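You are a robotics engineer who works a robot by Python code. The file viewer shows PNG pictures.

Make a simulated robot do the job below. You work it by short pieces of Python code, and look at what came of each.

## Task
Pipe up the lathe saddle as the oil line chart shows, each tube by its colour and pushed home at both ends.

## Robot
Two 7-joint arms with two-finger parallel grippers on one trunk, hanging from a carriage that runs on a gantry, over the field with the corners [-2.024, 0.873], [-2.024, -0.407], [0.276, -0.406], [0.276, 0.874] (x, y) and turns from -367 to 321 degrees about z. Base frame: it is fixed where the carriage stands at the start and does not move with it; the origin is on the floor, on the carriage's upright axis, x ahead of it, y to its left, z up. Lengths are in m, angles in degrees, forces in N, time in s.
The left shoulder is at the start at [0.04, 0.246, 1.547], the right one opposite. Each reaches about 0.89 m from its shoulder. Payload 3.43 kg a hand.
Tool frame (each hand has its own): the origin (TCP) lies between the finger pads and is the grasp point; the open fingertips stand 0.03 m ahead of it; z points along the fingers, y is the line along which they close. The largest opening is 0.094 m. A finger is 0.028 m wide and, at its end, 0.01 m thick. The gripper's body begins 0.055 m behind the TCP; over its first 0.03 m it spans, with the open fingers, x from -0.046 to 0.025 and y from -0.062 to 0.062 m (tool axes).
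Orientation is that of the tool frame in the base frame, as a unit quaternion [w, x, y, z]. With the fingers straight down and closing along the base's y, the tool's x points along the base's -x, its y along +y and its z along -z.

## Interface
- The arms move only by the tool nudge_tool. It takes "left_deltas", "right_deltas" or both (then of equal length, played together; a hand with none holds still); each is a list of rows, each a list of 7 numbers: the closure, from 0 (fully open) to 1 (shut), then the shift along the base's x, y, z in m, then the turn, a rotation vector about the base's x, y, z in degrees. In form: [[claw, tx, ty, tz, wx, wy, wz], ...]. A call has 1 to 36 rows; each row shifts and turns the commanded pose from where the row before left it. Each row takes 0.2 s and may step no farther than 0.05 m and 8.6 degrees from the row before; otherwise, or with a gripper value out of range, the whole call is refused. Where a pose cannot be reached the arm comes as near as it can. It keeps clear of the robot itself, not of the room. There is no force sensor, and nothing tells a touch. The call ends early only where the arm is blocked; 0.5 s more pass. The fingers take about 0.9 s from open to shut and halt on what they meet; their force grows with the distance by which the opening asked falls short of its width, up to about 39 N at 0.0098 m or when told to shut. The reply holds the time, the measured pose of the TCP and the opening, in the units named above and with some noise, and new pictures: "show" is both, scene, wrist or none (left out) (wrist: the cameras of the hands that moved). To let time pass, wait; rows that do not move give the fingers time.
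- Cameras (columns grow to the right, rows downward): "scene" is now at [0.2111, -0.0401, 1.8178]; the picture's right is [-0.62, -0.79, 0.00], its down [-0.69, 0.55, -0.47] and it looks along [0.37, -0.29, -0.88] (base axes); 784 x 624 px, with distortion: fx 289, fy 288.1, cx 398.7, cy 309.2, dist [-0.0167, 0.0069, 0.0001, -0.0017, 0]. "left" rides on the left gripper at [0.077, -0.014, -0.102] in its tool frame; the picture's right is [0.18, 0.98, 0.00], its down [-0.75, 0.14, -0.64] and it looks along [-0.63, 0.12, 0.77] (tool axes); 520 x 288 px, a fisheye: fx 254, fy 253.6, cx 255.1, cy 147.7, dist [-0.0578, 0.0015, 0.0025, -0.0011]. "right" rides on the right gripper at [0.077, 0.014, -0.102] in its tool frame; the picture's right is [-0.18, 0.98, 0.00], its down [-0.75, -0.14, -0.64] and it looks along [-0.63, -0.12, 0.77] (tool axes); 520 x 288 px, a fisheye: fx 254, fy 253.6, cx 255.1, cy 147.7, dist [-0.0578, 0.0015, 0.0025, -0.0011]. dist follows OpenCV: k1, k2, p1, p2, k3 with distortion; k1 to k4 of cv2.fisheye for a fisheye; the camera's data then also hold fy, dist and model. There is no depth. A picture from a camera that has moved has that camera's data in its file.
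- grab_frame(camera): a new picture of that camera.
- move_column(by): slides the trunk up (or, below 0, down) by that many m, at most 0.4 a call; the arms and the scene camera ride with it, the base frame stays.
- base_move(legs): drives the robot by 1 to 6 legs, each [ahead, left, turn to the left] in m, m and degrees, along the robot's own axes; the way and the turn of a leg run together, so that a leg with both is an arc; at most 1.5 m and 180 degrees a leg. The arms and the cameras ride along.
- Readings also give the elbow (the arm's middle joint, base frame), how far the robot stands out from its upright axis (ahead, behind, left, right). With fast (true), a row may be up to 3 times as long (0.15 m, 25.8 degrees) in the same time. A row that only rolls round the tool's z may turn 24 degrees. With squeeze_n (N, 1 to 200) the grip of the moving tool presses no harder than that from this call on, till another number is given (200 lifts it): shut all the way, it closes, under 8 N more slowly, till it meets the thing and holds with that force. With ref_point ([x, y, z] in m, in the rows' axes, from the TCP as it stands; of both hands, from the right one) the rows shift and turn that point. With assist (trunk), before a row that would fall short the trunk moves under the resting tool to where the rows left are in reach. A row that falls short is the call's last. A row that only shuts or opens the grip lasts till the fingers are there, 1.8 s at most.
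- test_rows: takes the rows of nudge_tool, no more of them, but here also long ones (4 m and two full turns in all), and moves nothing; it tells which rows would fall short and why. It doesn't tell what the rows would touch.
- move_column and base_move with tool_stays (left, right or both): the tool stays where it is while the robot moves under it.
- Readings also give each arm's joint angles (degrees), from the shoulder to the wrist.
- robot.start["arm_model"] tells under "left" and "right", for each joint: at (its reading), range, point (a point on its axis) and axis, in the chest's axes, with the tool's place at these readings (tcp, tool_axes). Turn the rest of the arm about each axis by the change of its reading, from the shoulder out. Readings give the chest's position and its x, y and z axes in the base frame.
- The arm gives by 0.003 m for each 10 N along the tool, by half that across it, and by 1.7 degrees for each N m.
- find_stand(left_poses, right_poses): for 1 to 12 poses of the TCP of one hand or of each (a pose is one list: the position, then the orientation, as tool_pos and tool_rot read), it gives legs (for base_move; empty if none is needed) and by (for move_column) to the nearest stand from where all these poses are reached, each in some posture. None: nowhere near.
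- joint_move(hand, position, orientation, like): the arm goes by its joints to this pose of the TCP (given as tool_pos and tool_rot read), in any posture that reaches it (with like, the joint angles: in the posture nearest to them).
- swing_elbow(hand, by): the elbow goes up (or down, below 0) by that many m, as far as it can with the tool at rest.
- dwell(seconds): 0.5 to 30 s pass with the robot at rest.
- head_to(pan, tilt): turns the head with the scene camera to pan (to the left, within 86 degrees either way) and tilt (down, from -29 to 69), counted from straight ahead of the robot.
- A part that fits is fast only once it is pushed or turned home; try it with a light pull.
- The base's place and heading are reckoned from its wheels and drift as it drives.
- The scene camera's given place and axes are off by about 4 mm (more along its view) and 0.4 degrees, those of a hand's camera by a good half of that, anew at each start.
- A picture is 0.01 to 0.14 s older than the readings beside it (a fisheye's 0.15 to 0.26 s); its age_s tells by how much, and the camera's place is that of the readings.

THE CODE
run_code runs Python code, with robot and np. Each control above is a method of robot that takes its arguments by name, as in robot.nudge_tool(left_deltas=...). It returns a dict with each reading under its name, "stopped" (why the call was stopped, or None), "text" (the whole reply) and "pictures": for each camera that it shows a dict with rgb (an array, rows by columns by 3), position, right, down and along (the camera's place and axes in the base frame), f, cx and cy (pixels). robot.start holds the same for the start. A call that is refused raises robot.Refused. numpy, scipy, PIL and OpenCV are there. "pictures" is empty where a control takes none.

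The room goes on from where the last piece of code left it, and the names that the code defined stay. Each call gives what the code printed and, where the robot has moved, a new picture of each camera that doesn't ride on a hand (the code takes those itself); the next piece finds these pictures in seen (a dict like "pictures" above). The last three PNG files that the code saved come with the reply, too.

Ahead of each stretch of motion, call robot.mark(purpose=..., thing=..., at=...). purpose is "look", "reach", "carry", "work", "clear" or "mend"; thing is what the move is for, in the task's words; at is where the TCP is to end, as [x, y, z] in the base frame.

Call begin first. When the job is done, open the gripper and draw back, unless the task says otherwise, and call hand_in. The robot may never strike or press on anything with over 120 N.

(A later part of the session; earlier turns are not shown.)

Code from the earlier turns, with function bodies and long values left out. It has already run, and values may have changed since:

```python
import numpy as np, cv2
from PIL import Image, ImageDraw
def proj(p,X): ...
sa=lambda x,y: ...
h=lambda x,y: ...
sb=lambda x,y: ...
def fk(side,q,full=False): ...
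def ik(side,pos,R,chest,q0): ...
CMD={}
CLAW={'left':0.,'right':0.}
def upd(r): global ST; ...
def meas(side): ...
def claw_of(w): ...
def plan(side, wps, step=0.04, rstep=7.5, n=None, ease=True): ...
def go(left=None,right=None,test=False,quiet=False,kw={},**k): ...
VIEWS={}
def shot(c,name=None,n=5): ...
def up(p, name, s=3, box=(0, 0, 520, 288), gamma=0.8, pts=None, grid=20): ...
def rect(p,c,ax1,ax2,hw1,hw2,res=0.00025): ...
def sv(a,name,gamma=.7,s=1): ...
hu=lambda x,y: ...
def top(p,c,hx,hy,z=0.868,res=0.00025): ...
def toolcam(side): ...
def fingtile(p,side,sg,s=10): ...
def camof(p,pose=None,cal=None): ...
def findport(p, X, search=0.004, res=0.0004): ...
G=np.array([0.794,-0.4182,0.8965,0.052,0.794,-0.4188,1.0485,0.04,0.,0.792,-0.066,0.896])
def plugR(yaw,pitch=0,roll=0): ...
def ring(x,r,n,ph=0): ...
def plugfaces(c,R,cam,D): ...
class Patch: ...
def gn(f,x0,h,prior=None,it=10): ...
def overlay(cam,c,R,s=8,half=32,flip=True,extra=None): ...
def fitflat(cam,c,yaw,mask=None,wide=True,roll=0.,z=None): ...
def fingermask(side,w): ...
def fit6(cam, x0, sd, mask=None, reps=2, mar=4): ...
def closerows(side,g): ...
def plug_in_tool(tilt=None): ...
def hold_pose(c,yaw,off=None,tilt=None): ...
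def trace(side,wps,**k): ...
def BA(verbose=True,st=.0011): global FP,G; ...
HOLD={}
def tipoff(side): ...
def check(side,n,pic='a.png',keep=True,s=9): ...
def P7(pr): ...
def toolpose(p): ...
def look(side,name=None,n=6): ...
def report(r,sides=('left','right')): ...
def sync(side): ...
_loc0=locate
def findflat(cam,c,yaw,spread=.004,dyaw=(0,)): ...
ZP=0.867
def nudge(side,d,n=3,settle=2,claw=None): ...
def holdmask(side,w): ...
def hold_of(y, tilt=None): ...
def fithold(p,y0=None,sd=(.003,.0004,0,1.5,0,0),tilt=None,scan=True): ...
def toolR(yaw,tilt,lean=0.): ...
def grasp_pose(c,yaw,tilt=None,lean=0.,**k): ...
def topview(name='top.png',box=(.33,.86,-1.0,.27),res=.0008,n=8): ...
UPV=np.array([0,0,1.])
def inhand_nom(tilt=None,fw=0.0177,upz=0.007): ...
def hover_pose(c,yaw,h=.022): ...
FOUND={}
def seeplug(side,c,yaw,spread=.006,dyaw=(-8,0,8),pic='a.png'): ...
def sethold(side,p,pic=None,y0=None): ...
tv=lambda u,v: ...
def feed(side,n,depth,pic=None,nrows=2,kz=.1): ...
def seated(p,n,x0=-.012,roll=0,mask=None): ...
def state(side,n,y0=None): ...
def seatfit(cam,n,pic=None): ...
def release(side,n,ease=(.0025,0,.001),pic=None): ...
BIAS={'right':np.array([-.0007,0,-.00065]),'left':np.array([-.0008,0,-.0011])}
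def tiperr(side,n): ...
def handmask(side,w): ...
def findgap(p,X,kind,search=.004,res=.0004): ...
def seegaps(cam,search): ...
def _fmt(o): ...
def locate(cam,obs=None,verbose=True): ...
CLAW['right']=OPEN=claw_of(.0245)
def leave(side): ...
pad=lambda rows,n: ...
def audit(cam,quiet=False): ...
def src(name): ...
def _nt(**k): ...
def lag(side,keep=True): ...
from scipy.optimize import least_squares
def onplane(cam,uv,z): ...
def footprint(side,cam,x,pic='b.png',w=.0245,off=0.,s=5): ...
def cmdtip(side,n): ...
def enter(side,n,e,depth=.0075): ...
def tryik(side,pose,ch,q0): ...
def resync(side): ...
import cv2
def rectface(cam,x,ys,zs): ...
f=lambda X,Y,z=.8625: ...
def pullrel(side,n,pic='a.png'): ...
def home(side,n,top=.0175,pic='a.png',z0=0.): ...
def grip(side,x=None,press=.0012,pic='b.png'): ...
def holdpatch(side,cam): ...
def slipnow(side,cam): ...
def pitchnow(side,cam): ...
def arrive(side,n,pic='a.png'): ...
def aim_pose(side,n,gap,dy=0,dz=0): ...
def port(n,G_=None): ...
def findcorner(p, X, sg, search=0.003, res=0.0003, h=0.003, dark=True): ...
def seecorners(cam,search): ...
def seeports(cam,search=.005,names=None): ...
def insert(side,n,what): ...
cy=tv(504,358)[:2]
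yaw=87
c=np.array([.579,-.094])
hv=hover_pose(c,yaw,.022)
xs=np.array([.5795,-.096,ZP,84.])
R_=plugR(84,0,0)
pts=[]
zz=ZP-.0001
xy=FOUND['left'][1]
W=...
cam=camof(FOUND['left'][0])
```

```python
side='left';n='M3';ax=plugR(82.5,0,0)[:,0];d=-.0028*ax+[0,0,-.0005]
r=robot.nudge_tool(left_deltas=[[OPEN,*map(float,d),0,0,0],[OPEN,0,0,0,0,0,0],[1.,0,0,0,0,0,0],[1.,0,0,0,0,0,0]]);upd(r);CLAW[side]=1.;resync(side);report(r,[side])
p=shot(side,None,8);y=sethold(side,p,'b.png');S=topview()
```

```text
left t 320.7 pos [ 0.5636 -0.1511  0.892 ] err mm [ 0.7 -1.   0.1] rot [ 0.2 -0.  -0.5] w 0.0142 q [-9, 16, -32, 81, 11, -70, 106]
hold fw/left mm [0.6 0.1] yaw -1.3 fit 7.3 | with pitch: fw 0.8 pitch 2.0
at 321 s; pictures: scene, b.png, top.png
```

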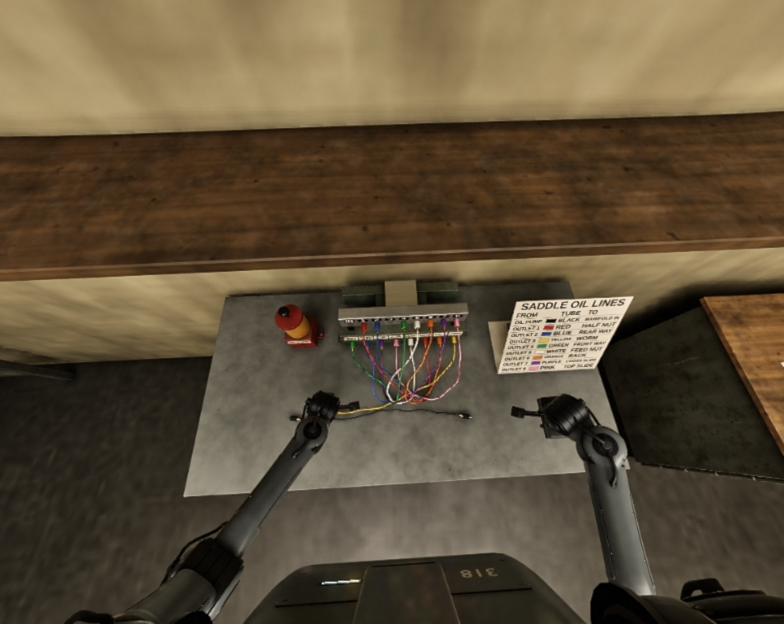

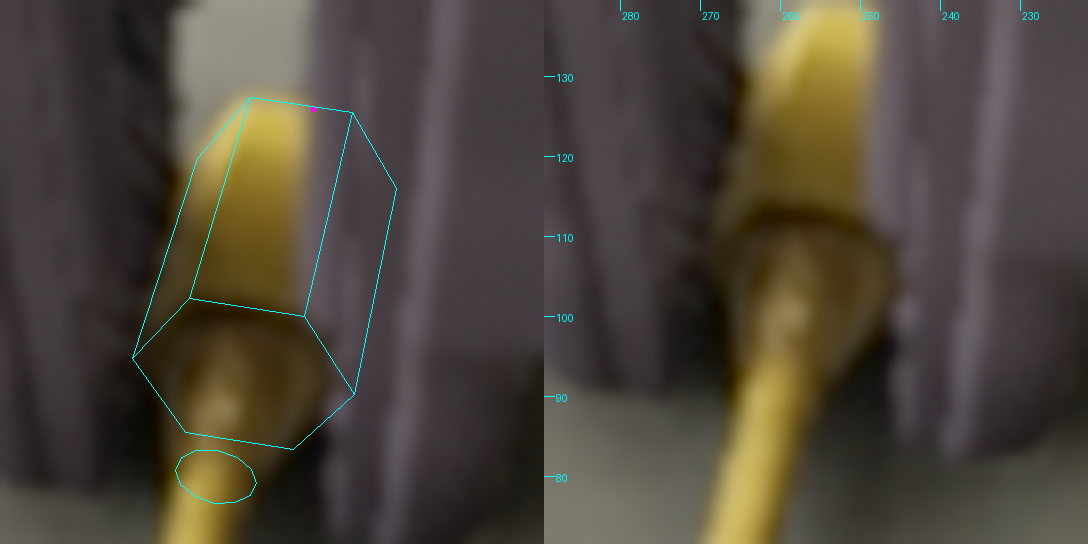

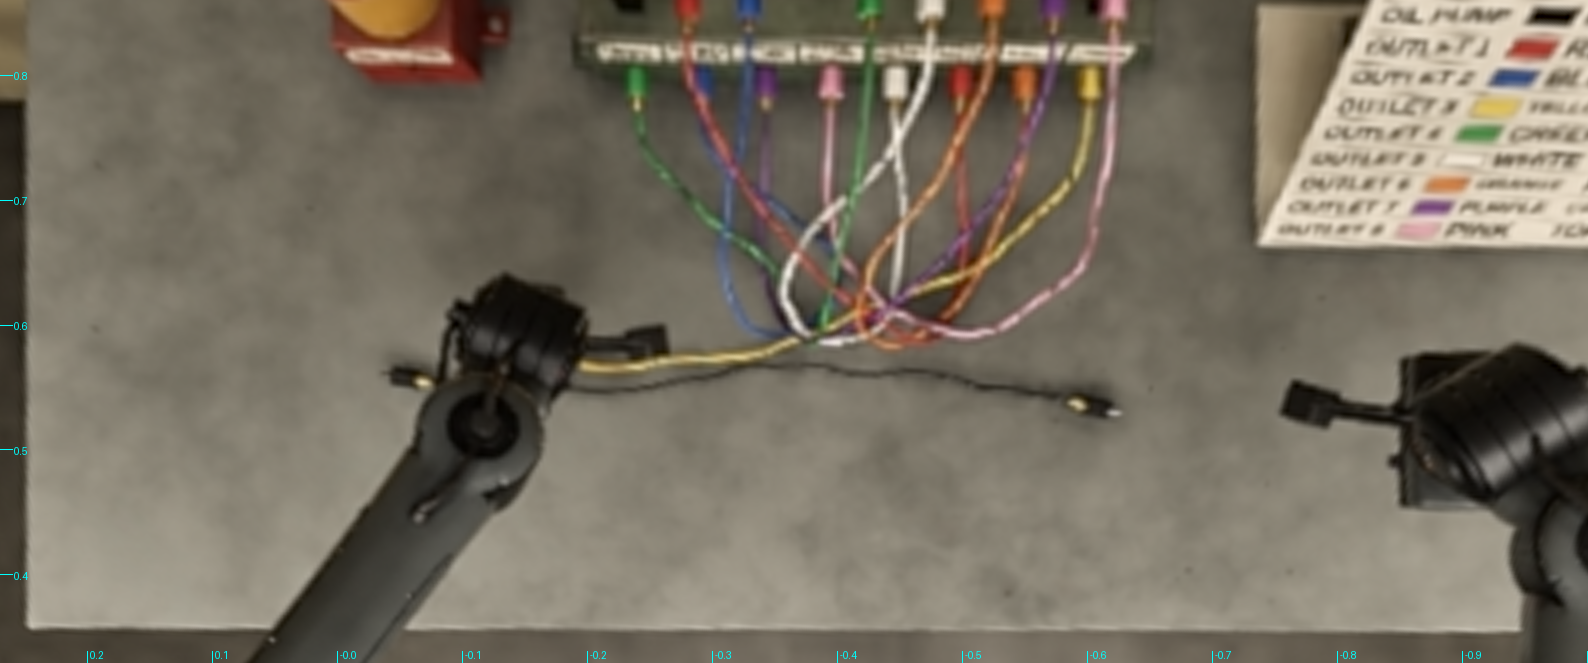

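```python
W=[grasp_pose((.563,-.148,.90),81),grasp_pose((.562,-.22,1.02),62),grasp_pose((.61,-.315,1.085),32),grasp_pose((.695,-.368,1.085),8),aim_pose(side,n,.03,dz=.018),aim_pose(side,n,.008)]
robot.mark(purpose='carry',thing='yellow tube',at=list(map(float,aim_pose(side,n,.008)[0])))
r=go(left=W,step=.03,settle=2)
lag(side);cam=arrive(side,n);audit(cam);S=topview()
```

```text
left t 325.1 pos [ 0.7571 -0.3763  1.0695] err mm [-0.8  0.1  0.3] rot [ 0.3 -0.  -0.5] w 0.0142 q [18, 1, -37, 78, -18, -81, 54]
   lag left [-1.   0.5  0.6] mean [-0.2  0.4  0.3] 19
 [M0 N0 N4 N5 N6 N7 L1 L5 L6 R1 R4 R5] d [ 0.4  0.2 -0.3] res 0.2 L180 tip-port mm [-8.5 -0.5  0.1] axis yaw/pitch [-0.3 -0.1] w 0.0142
hold fw/left mm [ 1.9 -0.1] yaw -0.5 fit 4.7 | with pitch: fw 1.0 pitch -3.4
tip-port [-7.2 -0.6  0.1]
audit {'M1': np.float64(-10.8), 'M5': np.float64(-11.3), 'M6': np.float64(-10.8), 'M7': np.float64(-11.8), 'S1': np.float64(-12.1), 'S2': np.float64(-12.3)}
at 325 s; pictures: scene, a.png, top.png
```

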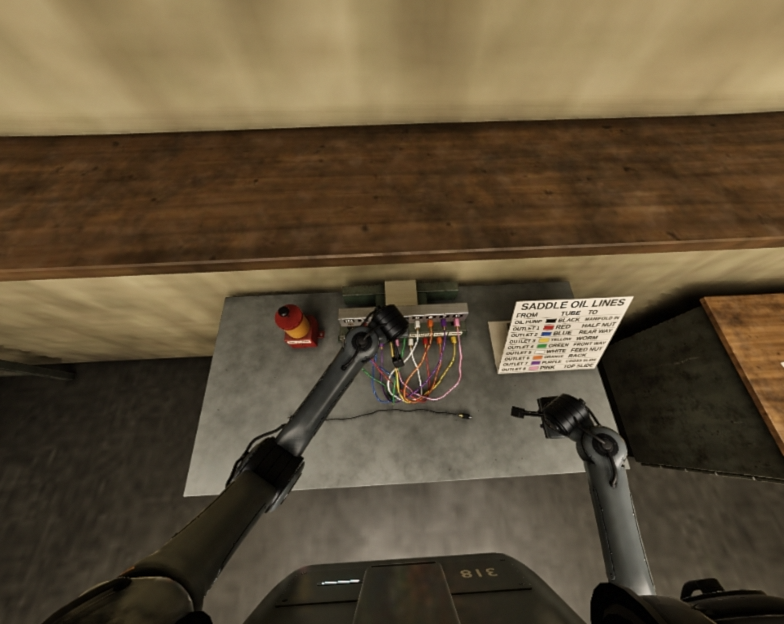

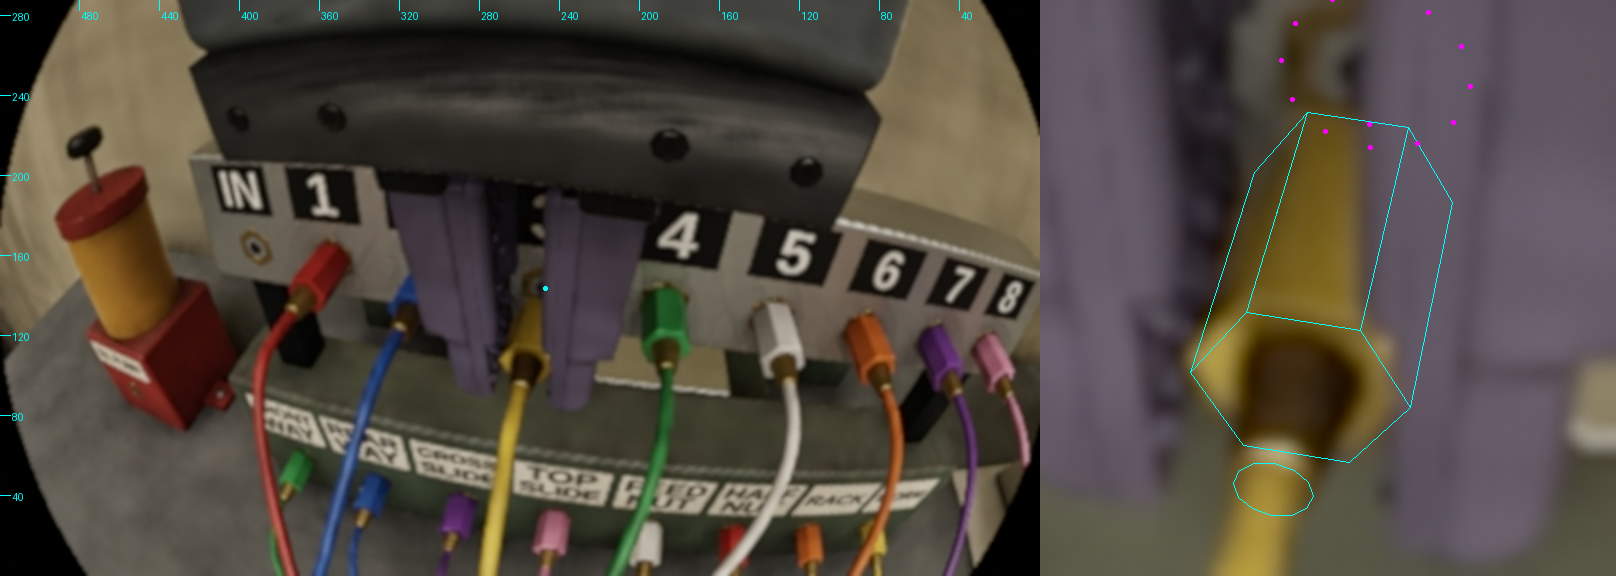

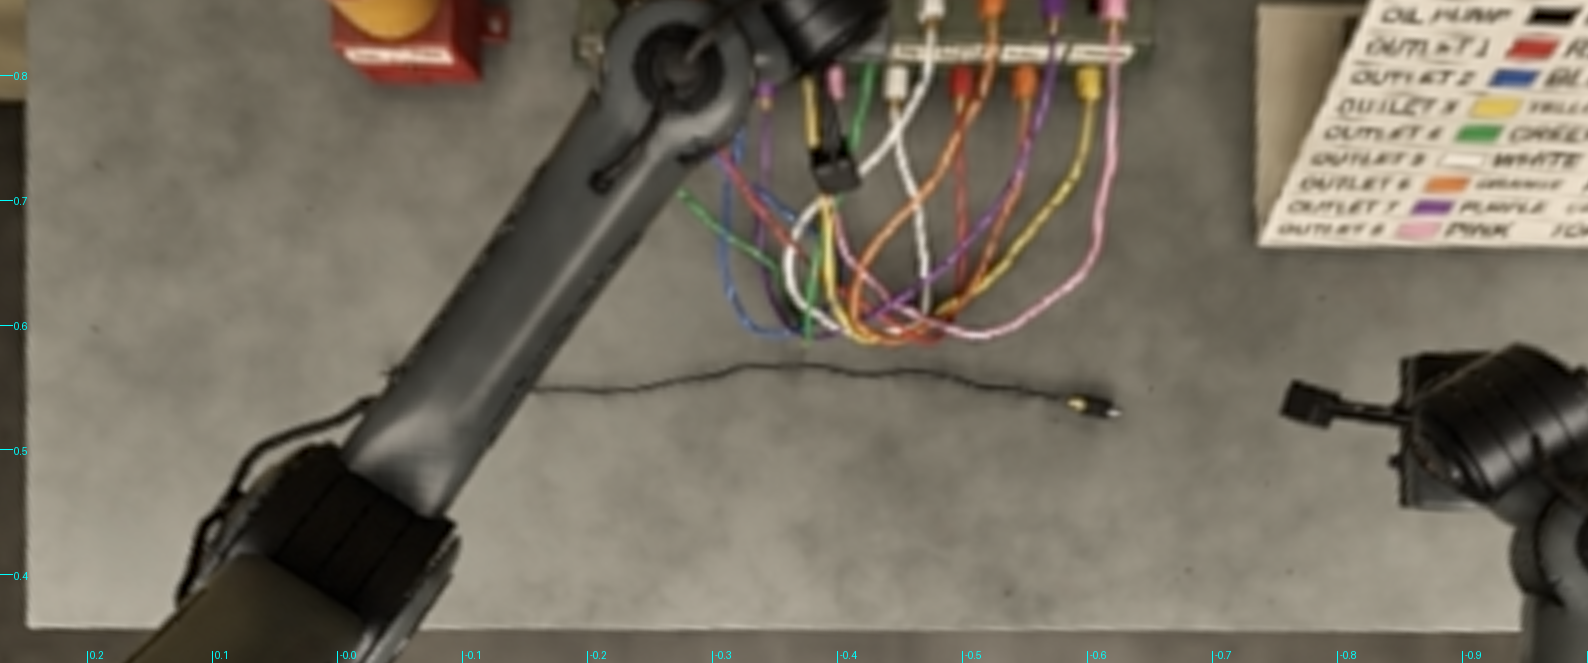

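```python
x=insert(side,n,'yellow tube into outlet 3')
```

```text
[M0 N0 N4 N5 N6 N7 L5 L6 R1 R4 R5] d [-0.5 -0.   1. ] res 0.2 L181 tip-port mm [-1.2 -0.1 -0.1] axis yaw/pitch [ 0.  -0.1] w 0.0142
 [M0 N0 N4 N5 N6 L2 L5 L6 R1 R4 R5] d [-0.6  0.9 -0.4] res 0.3 L182 tip-port mm [ 3.  -0.2 -0.1] axis yaw/pitch [-0.  -0.7] w 0.0142
   pitch -4.4 slip -0.1
   cmd tip [7.2 0.4 0.3]
 [M0 N0 N1 N4 N5 N6 L2 L5 R1 R4 R5] d [ 0.4 -0.   0.8] res 0.2 L183 tip-port mm [ 7.7 -0.2 -0.2] axis yaw/pitch [-0.1 -1.4] w 0.0142
   pitch -4.8 slip -0.1
 [M0 N0 N1 N4 N5 N6 L2 L5 R1 R4 R5] d [-0.   0.9  0.2] res 0.2 L184 tip-port mm [ 7.8 -0.1 -0.3] axis yaw/pitch [-0.2 -1.9] w 0.0142
   pitch -5.3 slip -0.0
 [M0 N0 N1 N4 N5 N6 L2 L5 R1 R4 R5] d [-0.   0.9  0.2] res 0.2 L185 tip-port mm [ 7.8 -0.1 -0.3] axis yaw/pitch [-0.2 -1.9] w 0.0142
   back by [-14.7   0.   -4.8]
 [M0 N0 N1 N4 N5 N6 L2 L5 L6 R1 R4 R5] d [-0.3  0.4  1.1] res 0.1 L186 tip-port mm [ 7.8 -0.1 -0.2] axis yaw/pitch [ 0.1 -0.2] w 0.0142
   under light pull moved 0.1 cmd tip [6.1 0.3 0.2]
 [M0 N0 N4 N5 N6 L5 L6 R1 R4 R5] d [-0.8 -0.5  1. ] res 0.1 L187 tip-port mm [6.7 2.3 1.7] axis yaw/pitch [ 0.5 -0.2] w 0.0248
seat M3 [-9.17  0.73 -1.39] [ 1.9 -1.3  2.3] 3.9
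   lag left [-0.6  2.9 -0.2] mean [-0.3  0.5  0.3] 20
at 331 s; pictures: scene, a.png
```

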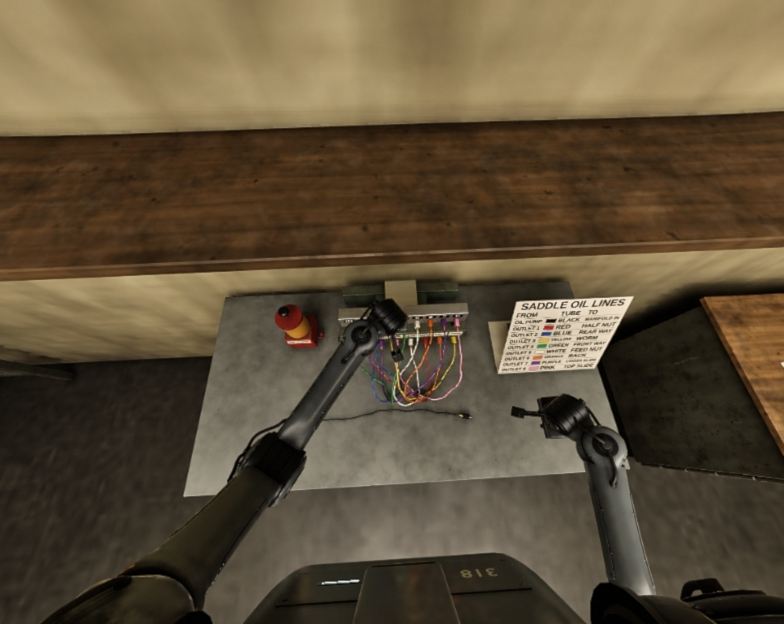

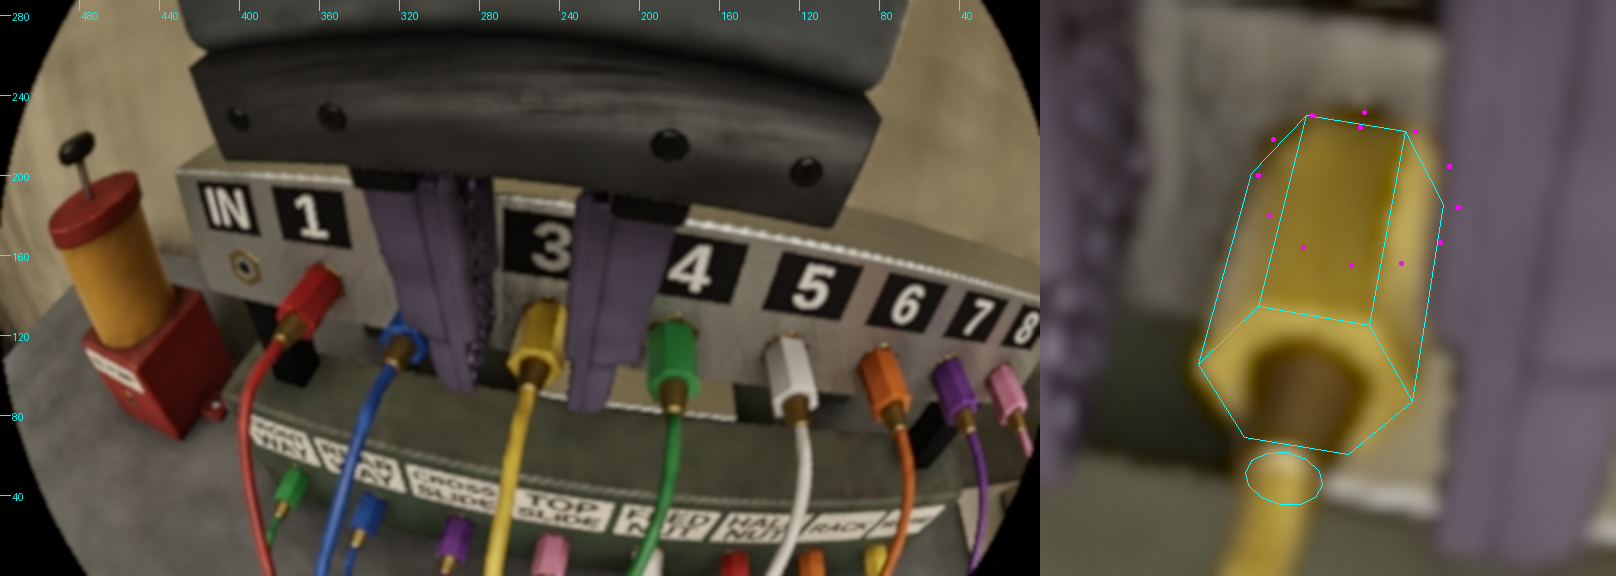

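```python
P0=port('P');rows=[];ims=[];PV={}
for k,p in VIEWS.items():
    try: c=camof(p,p['tp']) if 'tp' in p else camof(p)
    except Exception as e: continue
    d=P0-c['position'];dist=np.linalg.norm(d)
    if d@c['along']<0 or dist>.42 or d[0]<.3*dist: continue
    uv=np.round(proj(c,P0+ring(0,.012,8))).astype(int)
    if uv.min()<3 or uv[:,0].max()>516 or uv[:,1].max()>284 or not handmask(c['cam'],c['w'])[uv[:,1],uv[:,0]].all(): continue
    Y,u,s=findport(c,P0,search=.005)
    PV[k]=(c,u,s);print(k,np.round(c['position'],3),'d',round(dist,3),'cos',round(d[0]/dist,2),np.round((Y-P0)[1:]*1000,1),round(s,2))
```

```text
R8 [ 0.617 -0.23   1.005] d 0.255 cos 0.66 [ 1.5 -1.3] 0.66
R21 [ 0.618 -0.23   1.005] d 0.254 cos 0.65 [ 0.4 -0.7] 0.72
R22 [ 0.62  -0.23   1.005] d 0.253 cos 0.65 [ 0.4 -0.8] 0.68
R23 [ 0.645 -0.229  1.001] d 0.236 cos 0.59 [ 0.4 -0.4] 0.66
R24 [ 0.645 -0.23   1.001] d 0.236 cos 0.59 [ 0.2 -0.4] 0.66
R25 [ 0.647 -0.229  1.002] d 0.235 cos 0.58 [ 0.1 -0.4] 0.8
R26 [ 0.657 -0.229  0.999] d 0.228 cos 0.56 [ 0.3 -0.4] 0.75
R30 [ 0.662 -0.229  1.007] d 0.228 cos 0.53 [ 0.2 -0.4] 0.85
R31 [ 0.666 -0.229  1.007] d 0.226 cos 0.52 [ 0.3 -0.3] 0.68
R32 [ 0.668 -0.229  1.008] d 0.226 cos 0.51 [ 0.1 -0.1] 0.79
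R27 [ 0.652 -0.231  1.006] d 0.235 cos 0.56 [ 0.1 -0.1] 0.83
R28 [ 0.658 -0.229  1.007] d 0.231 cos 0.55 [ 0.4 -0.5] 0.83
R29 [ 0.659 -0.229  1.006] d 0.23 cos 0.55 [ 0.3 -0.3] 0.82
R33 [ 0.666 -0.229  1.006] d 0.226 cos 0.52 [ 0.3 -0.3] 0.81
R34 [ 0.665 -0.229  1.005] d 0.226 cos 0.53 [ 0.3 -0.3] 0.75
L54 [ 0.649 -0.256  1.026] d 0.264 cos 0.51 [ 2.2 -1.8] 0.59
L55 [ 0.668 -0.256  1.   ] d 0.242 cos 0.48 [ 2.  -2.4] 0.52
L56 [ 0.671 -0.256  1.002] d 0.241 cos 0.47 [ 1.6 -1.6] 0.5
L57 [ 0.671 -0.256  1.002] d 0.241 cos 0.47 [ 3.1 -2. ] 0.43
L58 [ 0.668 -0.256  0.998] d 0.241 cos 0.48 [ 1.4 -1.9] 0.42
L59 [ 0.668 -0.256  0.998] d 0.241 cos 0.48 [ 2.2 -2.2] 0.36
L60 [ 0.667 -0.201  0.995] d 0.201 cos 0.58 [ 2.5 -0.2] 0.57
L102 [ 0.658 -0.407  1.002] d 0.375 cos 0.34 [-0.3 -1.7] 0.31
L103 [ 0.658 -0.407  1.001] d 0.374 cos 0.34 [-0.3 -1.6] 0.32
L104 [ 0.664 -0.407  1.002] d 0.372 cos 0.32 [ 1.1 -2. ] 0.19
L105 [ 0.67  -0.406  1.003] d 0.371 cos 0.31 [-1.3 -0.7] 0.26
L106 [ 0.67  -0.407  1.004] d 0.371 cos 0.31 [-0.4 -1.3] 0.25
L107 [ 0.668 -0.407  1.001] d 0.371 cos 0.31 [-0.4 -2. ] 0.22
L108 [ 0.667 -0.407  1.001] d 0.371 cos 0.32 [ 0.3 -2.1] 0.23
Laud1 [ 0.667 -0.407  1.002] d 0.371 cos 0.32 [-0.3 -1.6] 0.24
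L132 [ 0.664 -0.35   1.144] d 0.392 cos 0.31 [-1.4  5.4] 0.24
R141 [ 0.66  -0.284  1.15 ] d 0.353 cos 0.35 [ 0.7 -4.2] 0.28
R142 [ 0.666 -0.285  1.15 ] d 0.352 cos 0.34 [4.  3.8] 0.36
R143 [ 0.666 -0.283  1.151] d 0.352 cos 0.34 [-1.7  5.9] 0.2
R144 [ 0.671 -0.284  1.151] d 0.351 cos 0.32 [-2.1  3.5] 0.16
R145 [ 0.677 -0.284  1.152] d 0.35 cos 0.31 [-5.6  4.5] 0.16
R146 [ 0.677 -0.284  1.153] d 0.35 cos 0.3 [5.2 5.3] 0.17
R147 [ 0.677 -0.284  1.153] d 0.35 cos 0.3 [5.  5.3] 0.17
R148 [ 0.674 -0.284  1.15 ] d 0.349 cos 0.31 [-5.2  5.2] 0.17
R149 [ 0.674 -0.284  1.151] d 0.35 cos 0.32 [5.  3.5] 0.24
L160 [ 0.539 -0.258  0.994] d 0.324 cos 0.76 [ 3.7 -0.8] 0.48
L169 [ 0.605 -0.142  0.992] d 0.215 cos 0.83 [ 4.1 -0.2] 0.64
L178 [ 0.588 -0.201  0.991] d 0.254 cos 0.77 [ 3.2 -2.7] 0.66
L179 [ 0.566 -0.243  0.967] d 0.287 cos 0.76 [ 2.8 -3.6] 0.59
at 331 s; pictures: none, as the robot has not moved
```

```python
ims=[]
for k in['R21','R34','L60','L169','L178','L179']:
    c=PV[k][0];a=rect(c,P0+[0,0,.003],(0,-1,0),(0,0,-1),.06,.05,.00025);a=np.clip((a/255.)**.7*255,0,255).astype(np.uint8).copy()
    cv2.drawMarker(a,(240,212),(0,255,255),cv2.MARKER_CROSS,8);zt=int(200+(P0[2]+.003-.86)/.00025);cv2.line(a,(0,zt),(30,zt),(0,255,255));cv2.line(a,(450,zt),(480,zt),(0,255,255));cv2.putText(a,k,(5,20),0,.6,(255,255,0));ims.append(a)
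Image.fromarray(np.vstack([np.hstack(ims[:3]),np.hstack(ims[3:])])).save('b.png');S=topview()
```

```text
code160:3: RuntimeWarning: invalid value encountered in power
  c=PV[k][0];a=rect(c,P0+[0,0,.003],(0,-1,0),(0,0,-1),.06,.05,.00025);a=np.clip((a/255.)**.7*255,0,255).astype(np.uint8).copy()
code160:3: RuntimeWarning: invalid value encountered in cast
  c=PV[k][0];a=rect(c,P0+[0,0,.003],(0,-1,0),(0,0,-1),.06,.05,.00025);a=np.clip((a/255.)**.7*255,0,255).astype(np.uint8).copy()
at 331 s; pictures: b.png, top.png
```

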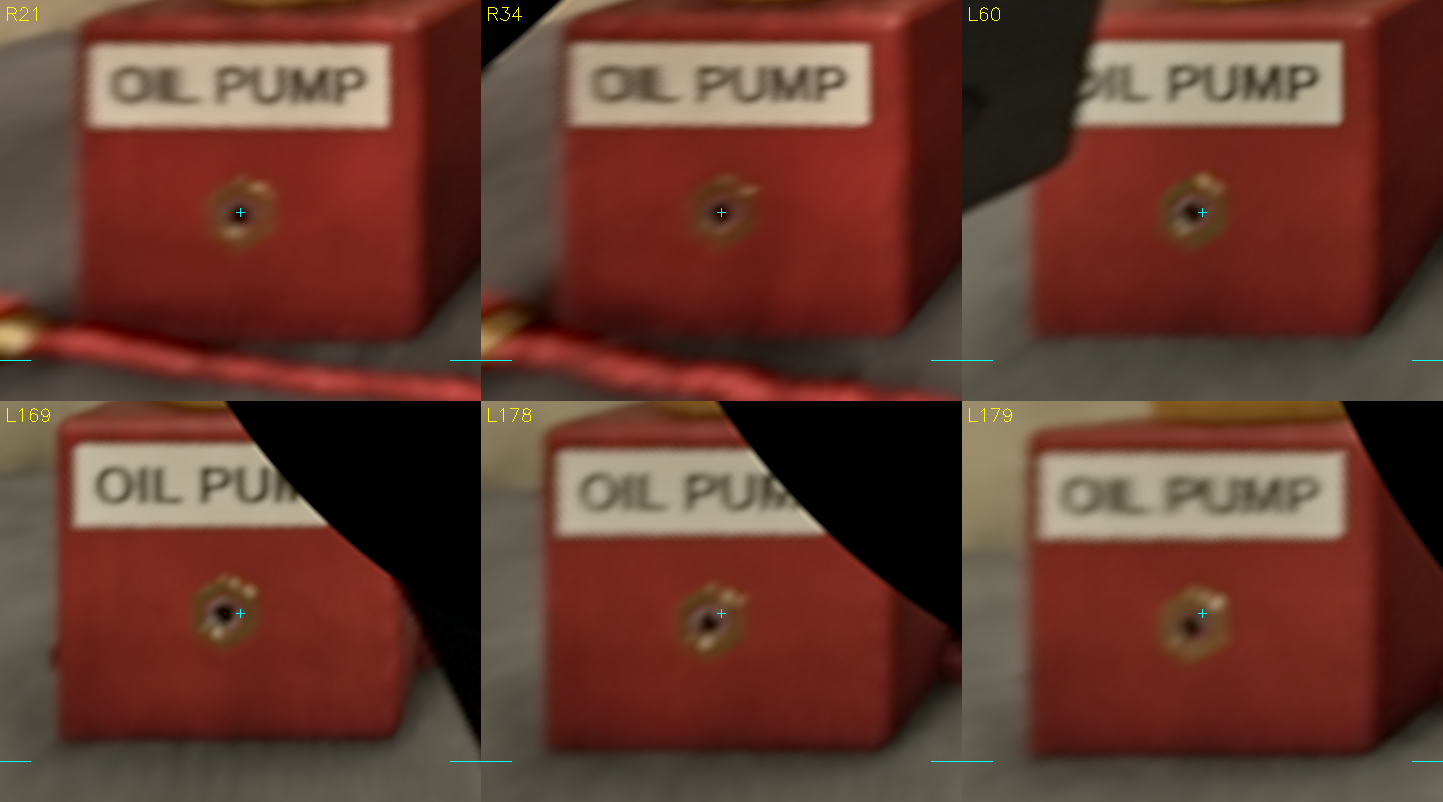

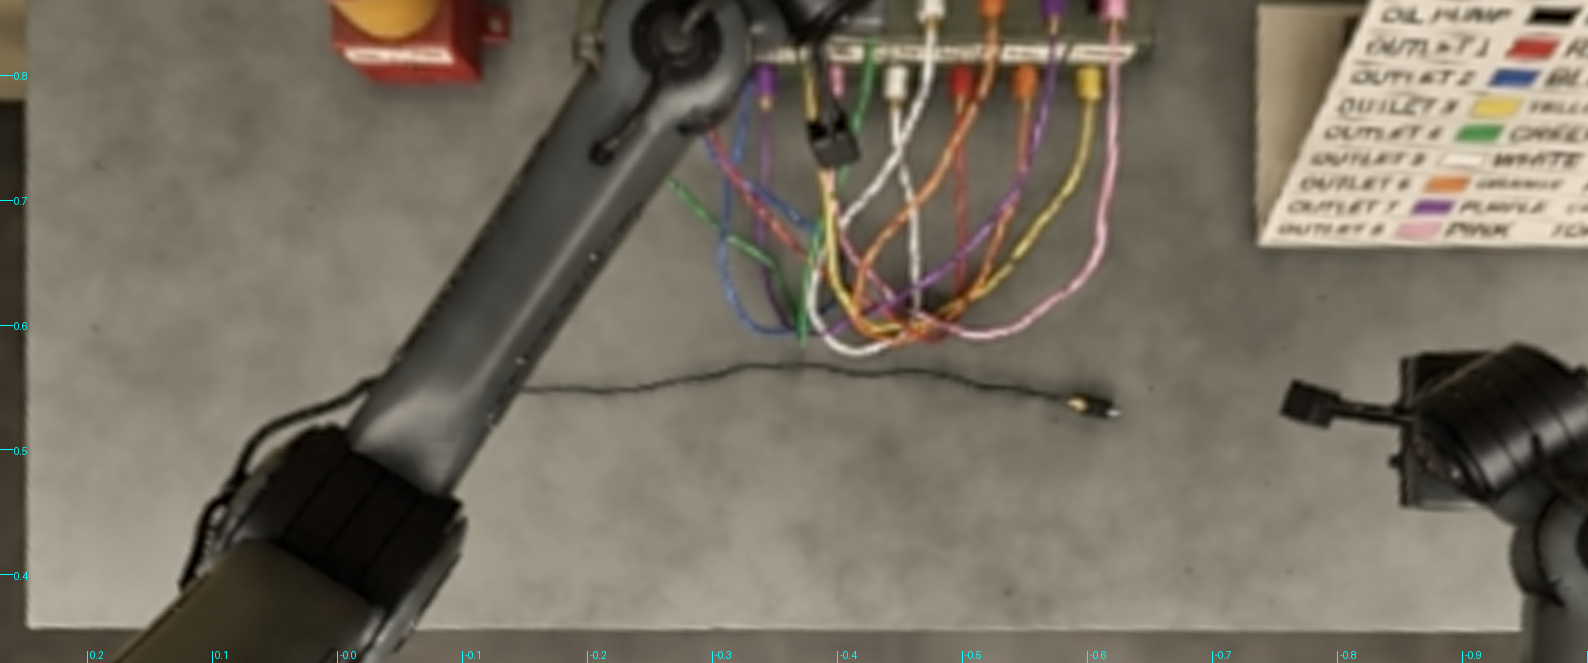

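```python
keys=['R8','R21','R22','R25','R26','R30','R27','R29','R33','L54','L55','L56','L60','L160','L169','L178','L179']
PO=[]
for k in keys:
    c,u,s=PV[k];Y=findport(c,P0,search=.005)[0];PO.append((k,'P',u))
    for nm,dy,dz,sg in[('PL',.038,.0213,1),('PR',-.038,.0213,-1)]:
        X=Y+[0,dy,dz];uv=np.round(proj(c,[X+[0,a,b] for a in(-.005,.005) for b in(-.005,.005)])).astype(int)
        if uv.min()<2 or uv[:,0].max()>517 or uv[:,1].max()>285 or not handmask(c['cam'],c['w'])[uv[:,1],uv[:,0]].all(): continue
        Yc,uc,sc=findcorner(c,X,sg,search=.003,dark=False)
        if sc>.85: PO.append((k,nm,uc));print(k,nm,np.round((Yc-Y)[1:]*1000,1),round(sc,2),end=' | ')
print()
def pumppts(p): return {'P':p[:3],'PL':p[:3]+[-.0002-p[5]*p[3],p[3],p[4]],'PR':p[:3]+[-.0002+p[5]*p[3],-p[3],p[4]]}
for sel in[lambda k:True,lambda k:k[0]=='L',lambda k:k[0]=='R']:
    O=[o for o in PO if sel(o[0])]
    f=lambda p:np.concatenate([np.ravel(proj(PV[k][0],pumppts(p)[nm]))-u for k,nm,u in O]+[[(p[5]-.0028)/.02]])
    s=least_squares(f,np.r_[P0,.038,.0213,.0028],x_scale=.001,loss='soft_l1');print(np.round(s.x,4),np.round(np.abs(s.fun).max(),2),np.round(np.std(s.fun),2))
```

```text
R8 PL [37.6 22.7] 0.99 | R8 PR [-37.5  22.6] 0.99 | R21 PL [37.2 22.5] 0.99 | R21 PR [-37.3  22.2] 0.99 | R22 PL [37.3 22.8] 0.99 | R22 PR [-37.2  22.5] 0.99 | R25 PL [37.3 22.6] 0.98 | R25 PR [-37.3  22.5] 0.99 | R26 PR [-37.3  22.5] 0.99 | R30 PR [-37.2  22.4] 0.99 | R27 PR [-37.3  22.2] 0.99 | R29 PR [-37.3  22.4] 0.99 | R33 PR [-37.3  22.5] 0.99 | L54 PL [38.3 22.7] 0.99 | L54 PR [-37.9  23.1] 0.99 | L55 PL [38.2 23.1] 0.97 | L55 PR [-37.9  23.4] 0.99 | L56 PL [38.4 22.8] 0.97 | L56 PR [-37.8  22.9] 0.99 | L60 PR [-37.1  22.5] 0.99 | L160 PL [37.6 22.2] 0.99 | L169 PL [37.3 21.9] 0.99 | L178 PL [37.6 22.5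] 0.99 | L179 PL [37.6 22.7] 0.98 | 
[ 0.7866 -0.066   0.8943  0.0383  0.023   0.0037] 2.27 0.69
[ 0.7862 -0.0653  0.8941  0.0379  0.023   0.0066] 1.73 0.67
[ 0.7864 -0.0673  0.8949  0.038   0.0229 -0.001 ] 0.56 0.22
at 331 s; pictures: none, as the robot has not moved
```

```python
G[9:12]=[.7862,-.0665,.8945]
code='''
_port3=globals().get('_port3',port);_locate3=globals().get('_locate3',locate)
PLM={'PL':np.array([-.0003,.038,.0229]),'PR':np.array([-.0001,-.038,.0229])}
def port(n,G_=None):
    if n in PLM: return _port3('P',G_)+PLM[n]
    return _port3(n,G_)
def seepump(cam,search):
    m=handmask(cam['cam'],cam['w']);out=[]
    for n,sg in(('PL',1),('PR',-1)):
        X=port(n);uv=np.round(proj(cam,[X+[0,a,b] for a in(-.003,.003) for b in(-.003,.003)])).astype(int)
        if uv.min()<2 or uv[:,0].max()>517 or uv[:,1].max()>285 or not m[uv[:,1],uv[:,0]].all(): continue
        Y,u,s=findcorner(cam,X,sg,search=search,dark=False)
        if s>.9: out.append((n,u,1.01))
    return out
def locate(cam,obs=None,verbose=True):
    if not PUMP[0]: return _locate3(cam,obs,verbose)
    o=seepump(cam,.004);assert len(o)>=2,o
    pose,_=_loc0(cam,o,False);c2=camof(cam,pose);er=max(np.abs(proj(c2,port(x[0]))-x[1]).max() for x in o)
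    if verbose: print(' [pump] d',np.round((pose[0]-cam['tp'][0])*1000,1),'res %.1f'%er,end=' ')
    return pose,o
PUMP=[False]
'''
open('lib27.py','w').write(code);exec(code)
cl=tv(406,376)[:2];d=tv(385,371)-tv(428,383);yl=float(np.degrees(np.arctan2(d[1],d[0])))
cr=tv(1098,406)[:2];d=tv(1120,412)-tv(1073,402);yr=float(np.degrees(np.arctan2(d[1],d[0])));print(cl,yl,cr,yr)
hl=hover_pose(cl,yl,.024);hr=hover_pose(cr,yr,.024);resync('left');resync('right')
robot.mark(purpose='reach',thing='black tube',at=list(map(float,hl[0])))
r=go(left=[leave('left'),grasp_pose((.685,-.325,1.088),14),grasp_pose((.575,-.135,1.03),54),grasp_pose(np.r_[cl+[0,-.008],.925],yl-3),hl],right=[grasp_pose(np.r_[cr+[-.004,-.025],.93],yr+3),hr],step=.042,rstep=8.2,settle=2)
lag('left');lag('right')
xl=seeplug('left',cl,yl,.008,(-10,0,10));xr=seeplug('right',cr,yr,.008,(-10,0,10),pic='b.png')
```

```text
[ 0.5522 -0.0538] 74.40718906073377 [ 0.5282 -0.6074] -102.01147838636547
left t 334.4 pos [ 0.5509 -0.0648  0.9162] err mm [ 1.9  0.4 -0.3] rot [-0.2 -0.1 -0.4] w 0.0248 q [-19, 18, -14, 90, 5, -67, 89]
right t 334.4 pos [ 0.53   -0.5936  0.9162] err mm [-0.7  2.2 -0.3] rot [ 0.4 -0.1  0.3] w 0.0246 q [-10, 20, -34, 88, -10, -78, 148]
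   lag left [1.6 0.9 0.1] mean [-0.2  0.5  0.3] 21
   lag right [0.1 2.1 0.5] mean [0.6 0.2 0.8] 7
plug [ 0.5497 -0.0515  0.867  80.6832] fit 1.47 | free pitch/roll [-0.6 -0.9] 1.44
plug [   0.5266   -0.6032    0.867  -104.0821] fit 1.7 | free pitch/roll [-1.3  4.2] 1.56
at 334 s; pictures: scene, a.png, b.png
```

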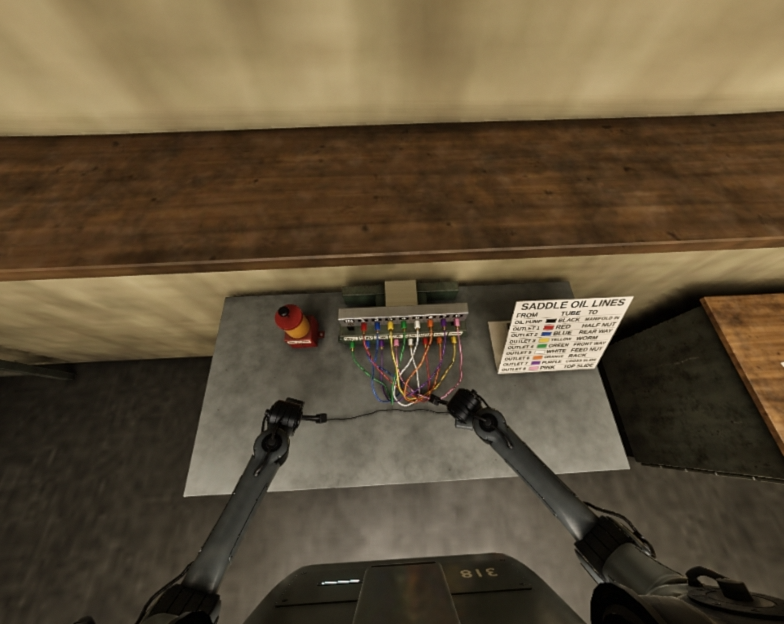

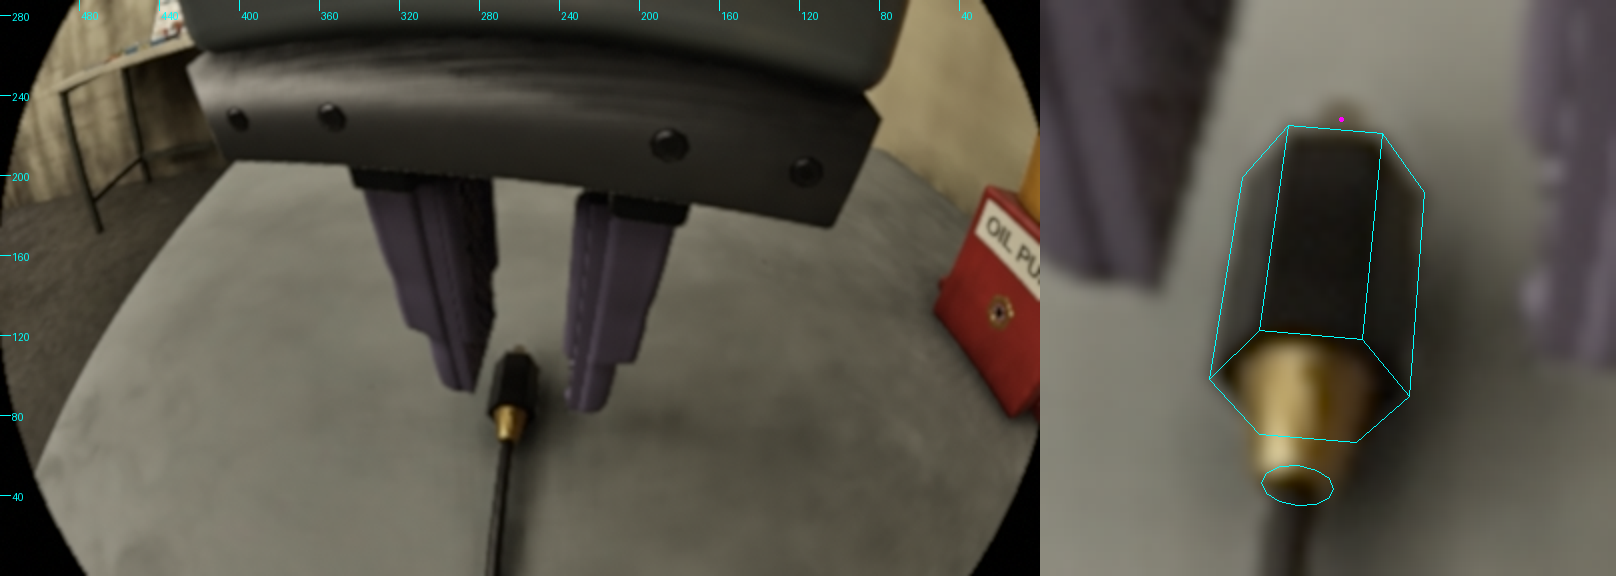

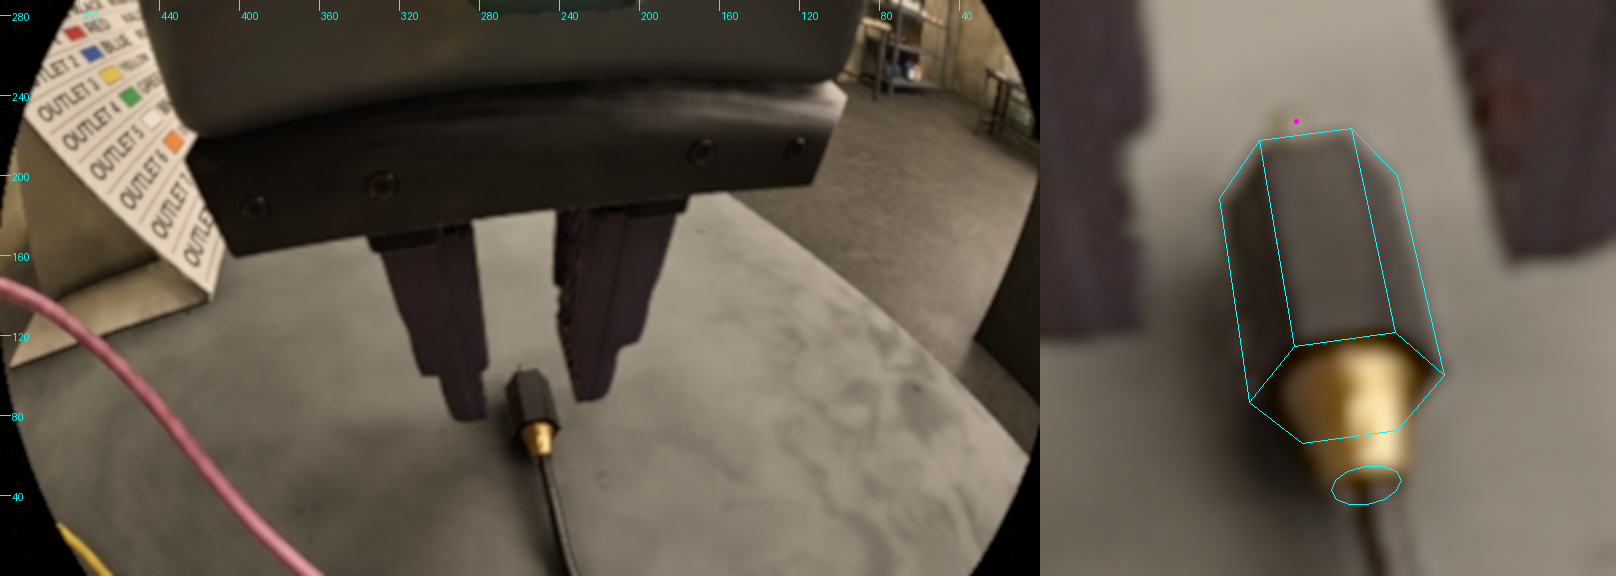

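```python
RW={}
for s in('left','right'):
    cam,x=FOUND[s];CMD[s]=cam['tp'];resync(s)
    g=grasp_pose(np.r_[x[:2]-.0009*plugR(x[3],0,0)[:2,0],ZP-.0012],x[3])
    rows,end,_=plan(s,[(g[0]+.008*UPV,g[1]),g],n=4);RW[s]=(rows+[[CLAW[s],0,0,0,0,0,0]]+[[1.,0,0,0,0,0,0]]*2,end)
robot.mark(purpose='reach',thing='black tube',at=list(map(float,RW['left'][1][0])))
r=robot.nudge_tool(left_deltas=RW['left'][0],right_deltas=RW['right'][0]);upd(r)
for s in RW: CMD[s]=RW[s][1];CLAW[s]=1.
report(r)
yl_=sethold('left',shot('left',None,8),'a.png');yr_=sethold('right',shot('right',None,8),'b.png')
```

```text
left t 336.4 pos [ 0.5483 -0.065   0.8916] err mm [ 0.7 -0.8  0.3] rot [0.3 0.1 0. ] w 0.0143 q [-17, 16, -15, 84, 9, -65, 92]
right t 336.4 pos [ 0.5301 -0.5913  0.892 ] err mm [ 0.4 -0.5  0.7] rot [-0.1  0.1  0.1] w 0.0143 q [-8, 19, -36, 82, -7, -75, 149]
hold fw/left mm [-0.1 -0.3] yaw 0.1 fit 4.8 | with pitch: fw -0.2 pitch 1.0
hold fw/left mm [1.3 0.3] yaw 0.8 fit 2.1 | with pitch: fw 1.3 pitch 0.0
at 336 s; pictures: scene, a.png, b.png
```

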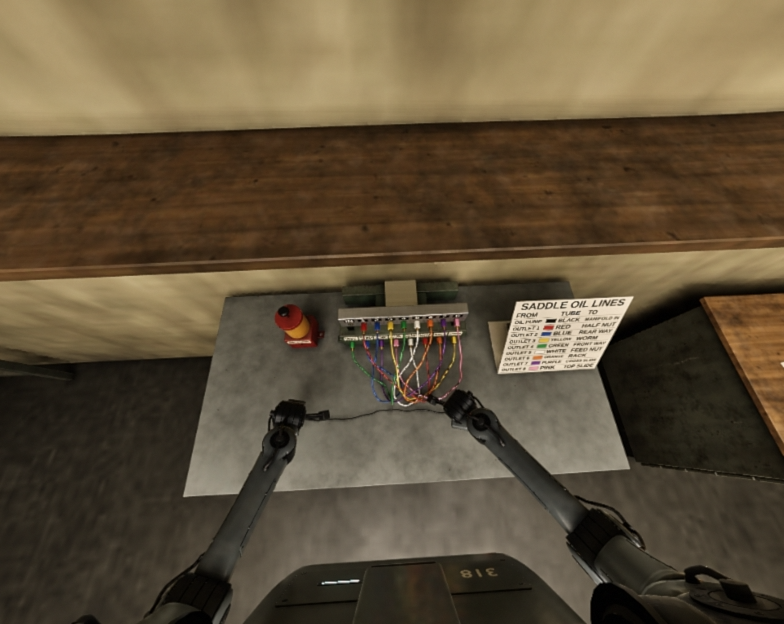

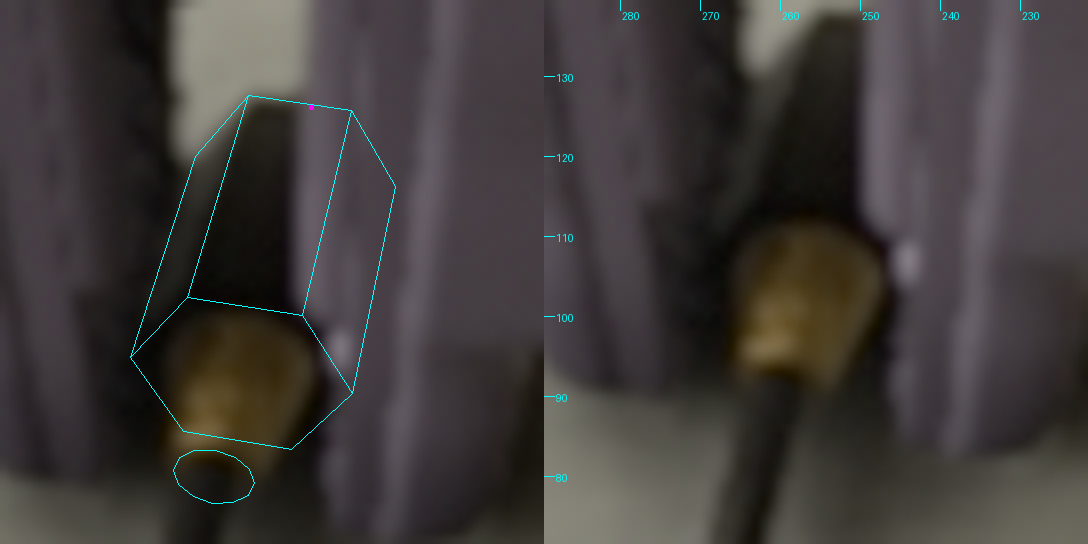

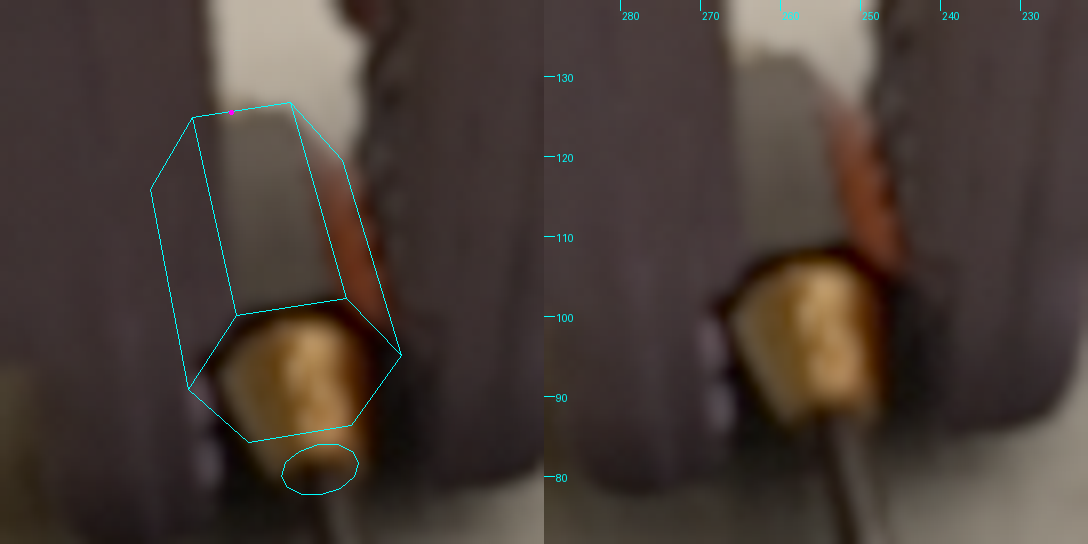

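```python
side='left';n='P';resync('left');resync('right');HOLD['left']=hold_of(np.r_[.0004+BIAS['left'][0],BIAS['left'][1:],0,0,0])
WL=[grasp_pose((.545,-.06,.893),76),grasp_pose((.62,-.068,.918),40),aim_pose(side,n,.045,dy=-.003,dz=.004),aim_pose(side,n,.012,dy=-.003)]
WR=[grasp_pose((.508,-.582,.90),-100),grasp_pose((.483,-.515,.955),-89),grasp_pose((.495,-.462,.98),-79),grasp_pose((.50,-.445,.985),-76)]
robot.mark(purpose='carry',thing='black tube',at=list(map(float,aim_pose(side,n,.012)[0])))
r=go(left=WL,right=WR,knots=[0,2.2,7,12.5,14.5],n=15,settle=2)
lag('left');lag('right');cam=look('left','Lp1',12);up(cam,'a.png',pts=[proj(cam,port(k)) for k in('P','PL','PR')])
a=rect(cam,port('P')+[0,0,.003],(0,-1,0),(0,0,-1),.06,.045,.000125);a=np.clip(np.clip(a/255.,0,1)**.7*255,0,255).astype(np.uint8).copy()
for k in('P','PL','PR'):
    d=port(k)-port('P')-[0,0,.003];cv2.drawMarker(a,(int(480-d[1]/.000125),int(360-d[2]/.000125)),(0,255,255),cv2.MARKER_CROSS,10)
Image.fromarray(a).save('b.png');S=topview()
```

```text
left t 340.0 pos [ 0.7443 -0.0688  0.92  ] err mm [ 0.6  0.8 -1.1] rot [ 0.  -0.2  0.4] w 0.0143 q [12, 24, -22, 61, -31, -46, 48]
right t 340.0 pos [ 0.4968 -0.433   1.0108] err mm [-0.3  0.5  0.3] rot [-0.5  0.4 -0.2] w 0.0143 q [0, 17, -61, 100, -8, -97, 145]
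   lag left [ 0.4  1.3 -0.8] mean [-0.1  0.6  0.3] 22
   lag right [0.3 0.7 1.1] mean [0.6 0.2 0.8] 8
at 340 s; pictures: scene, a.png, b.png, top.png
```

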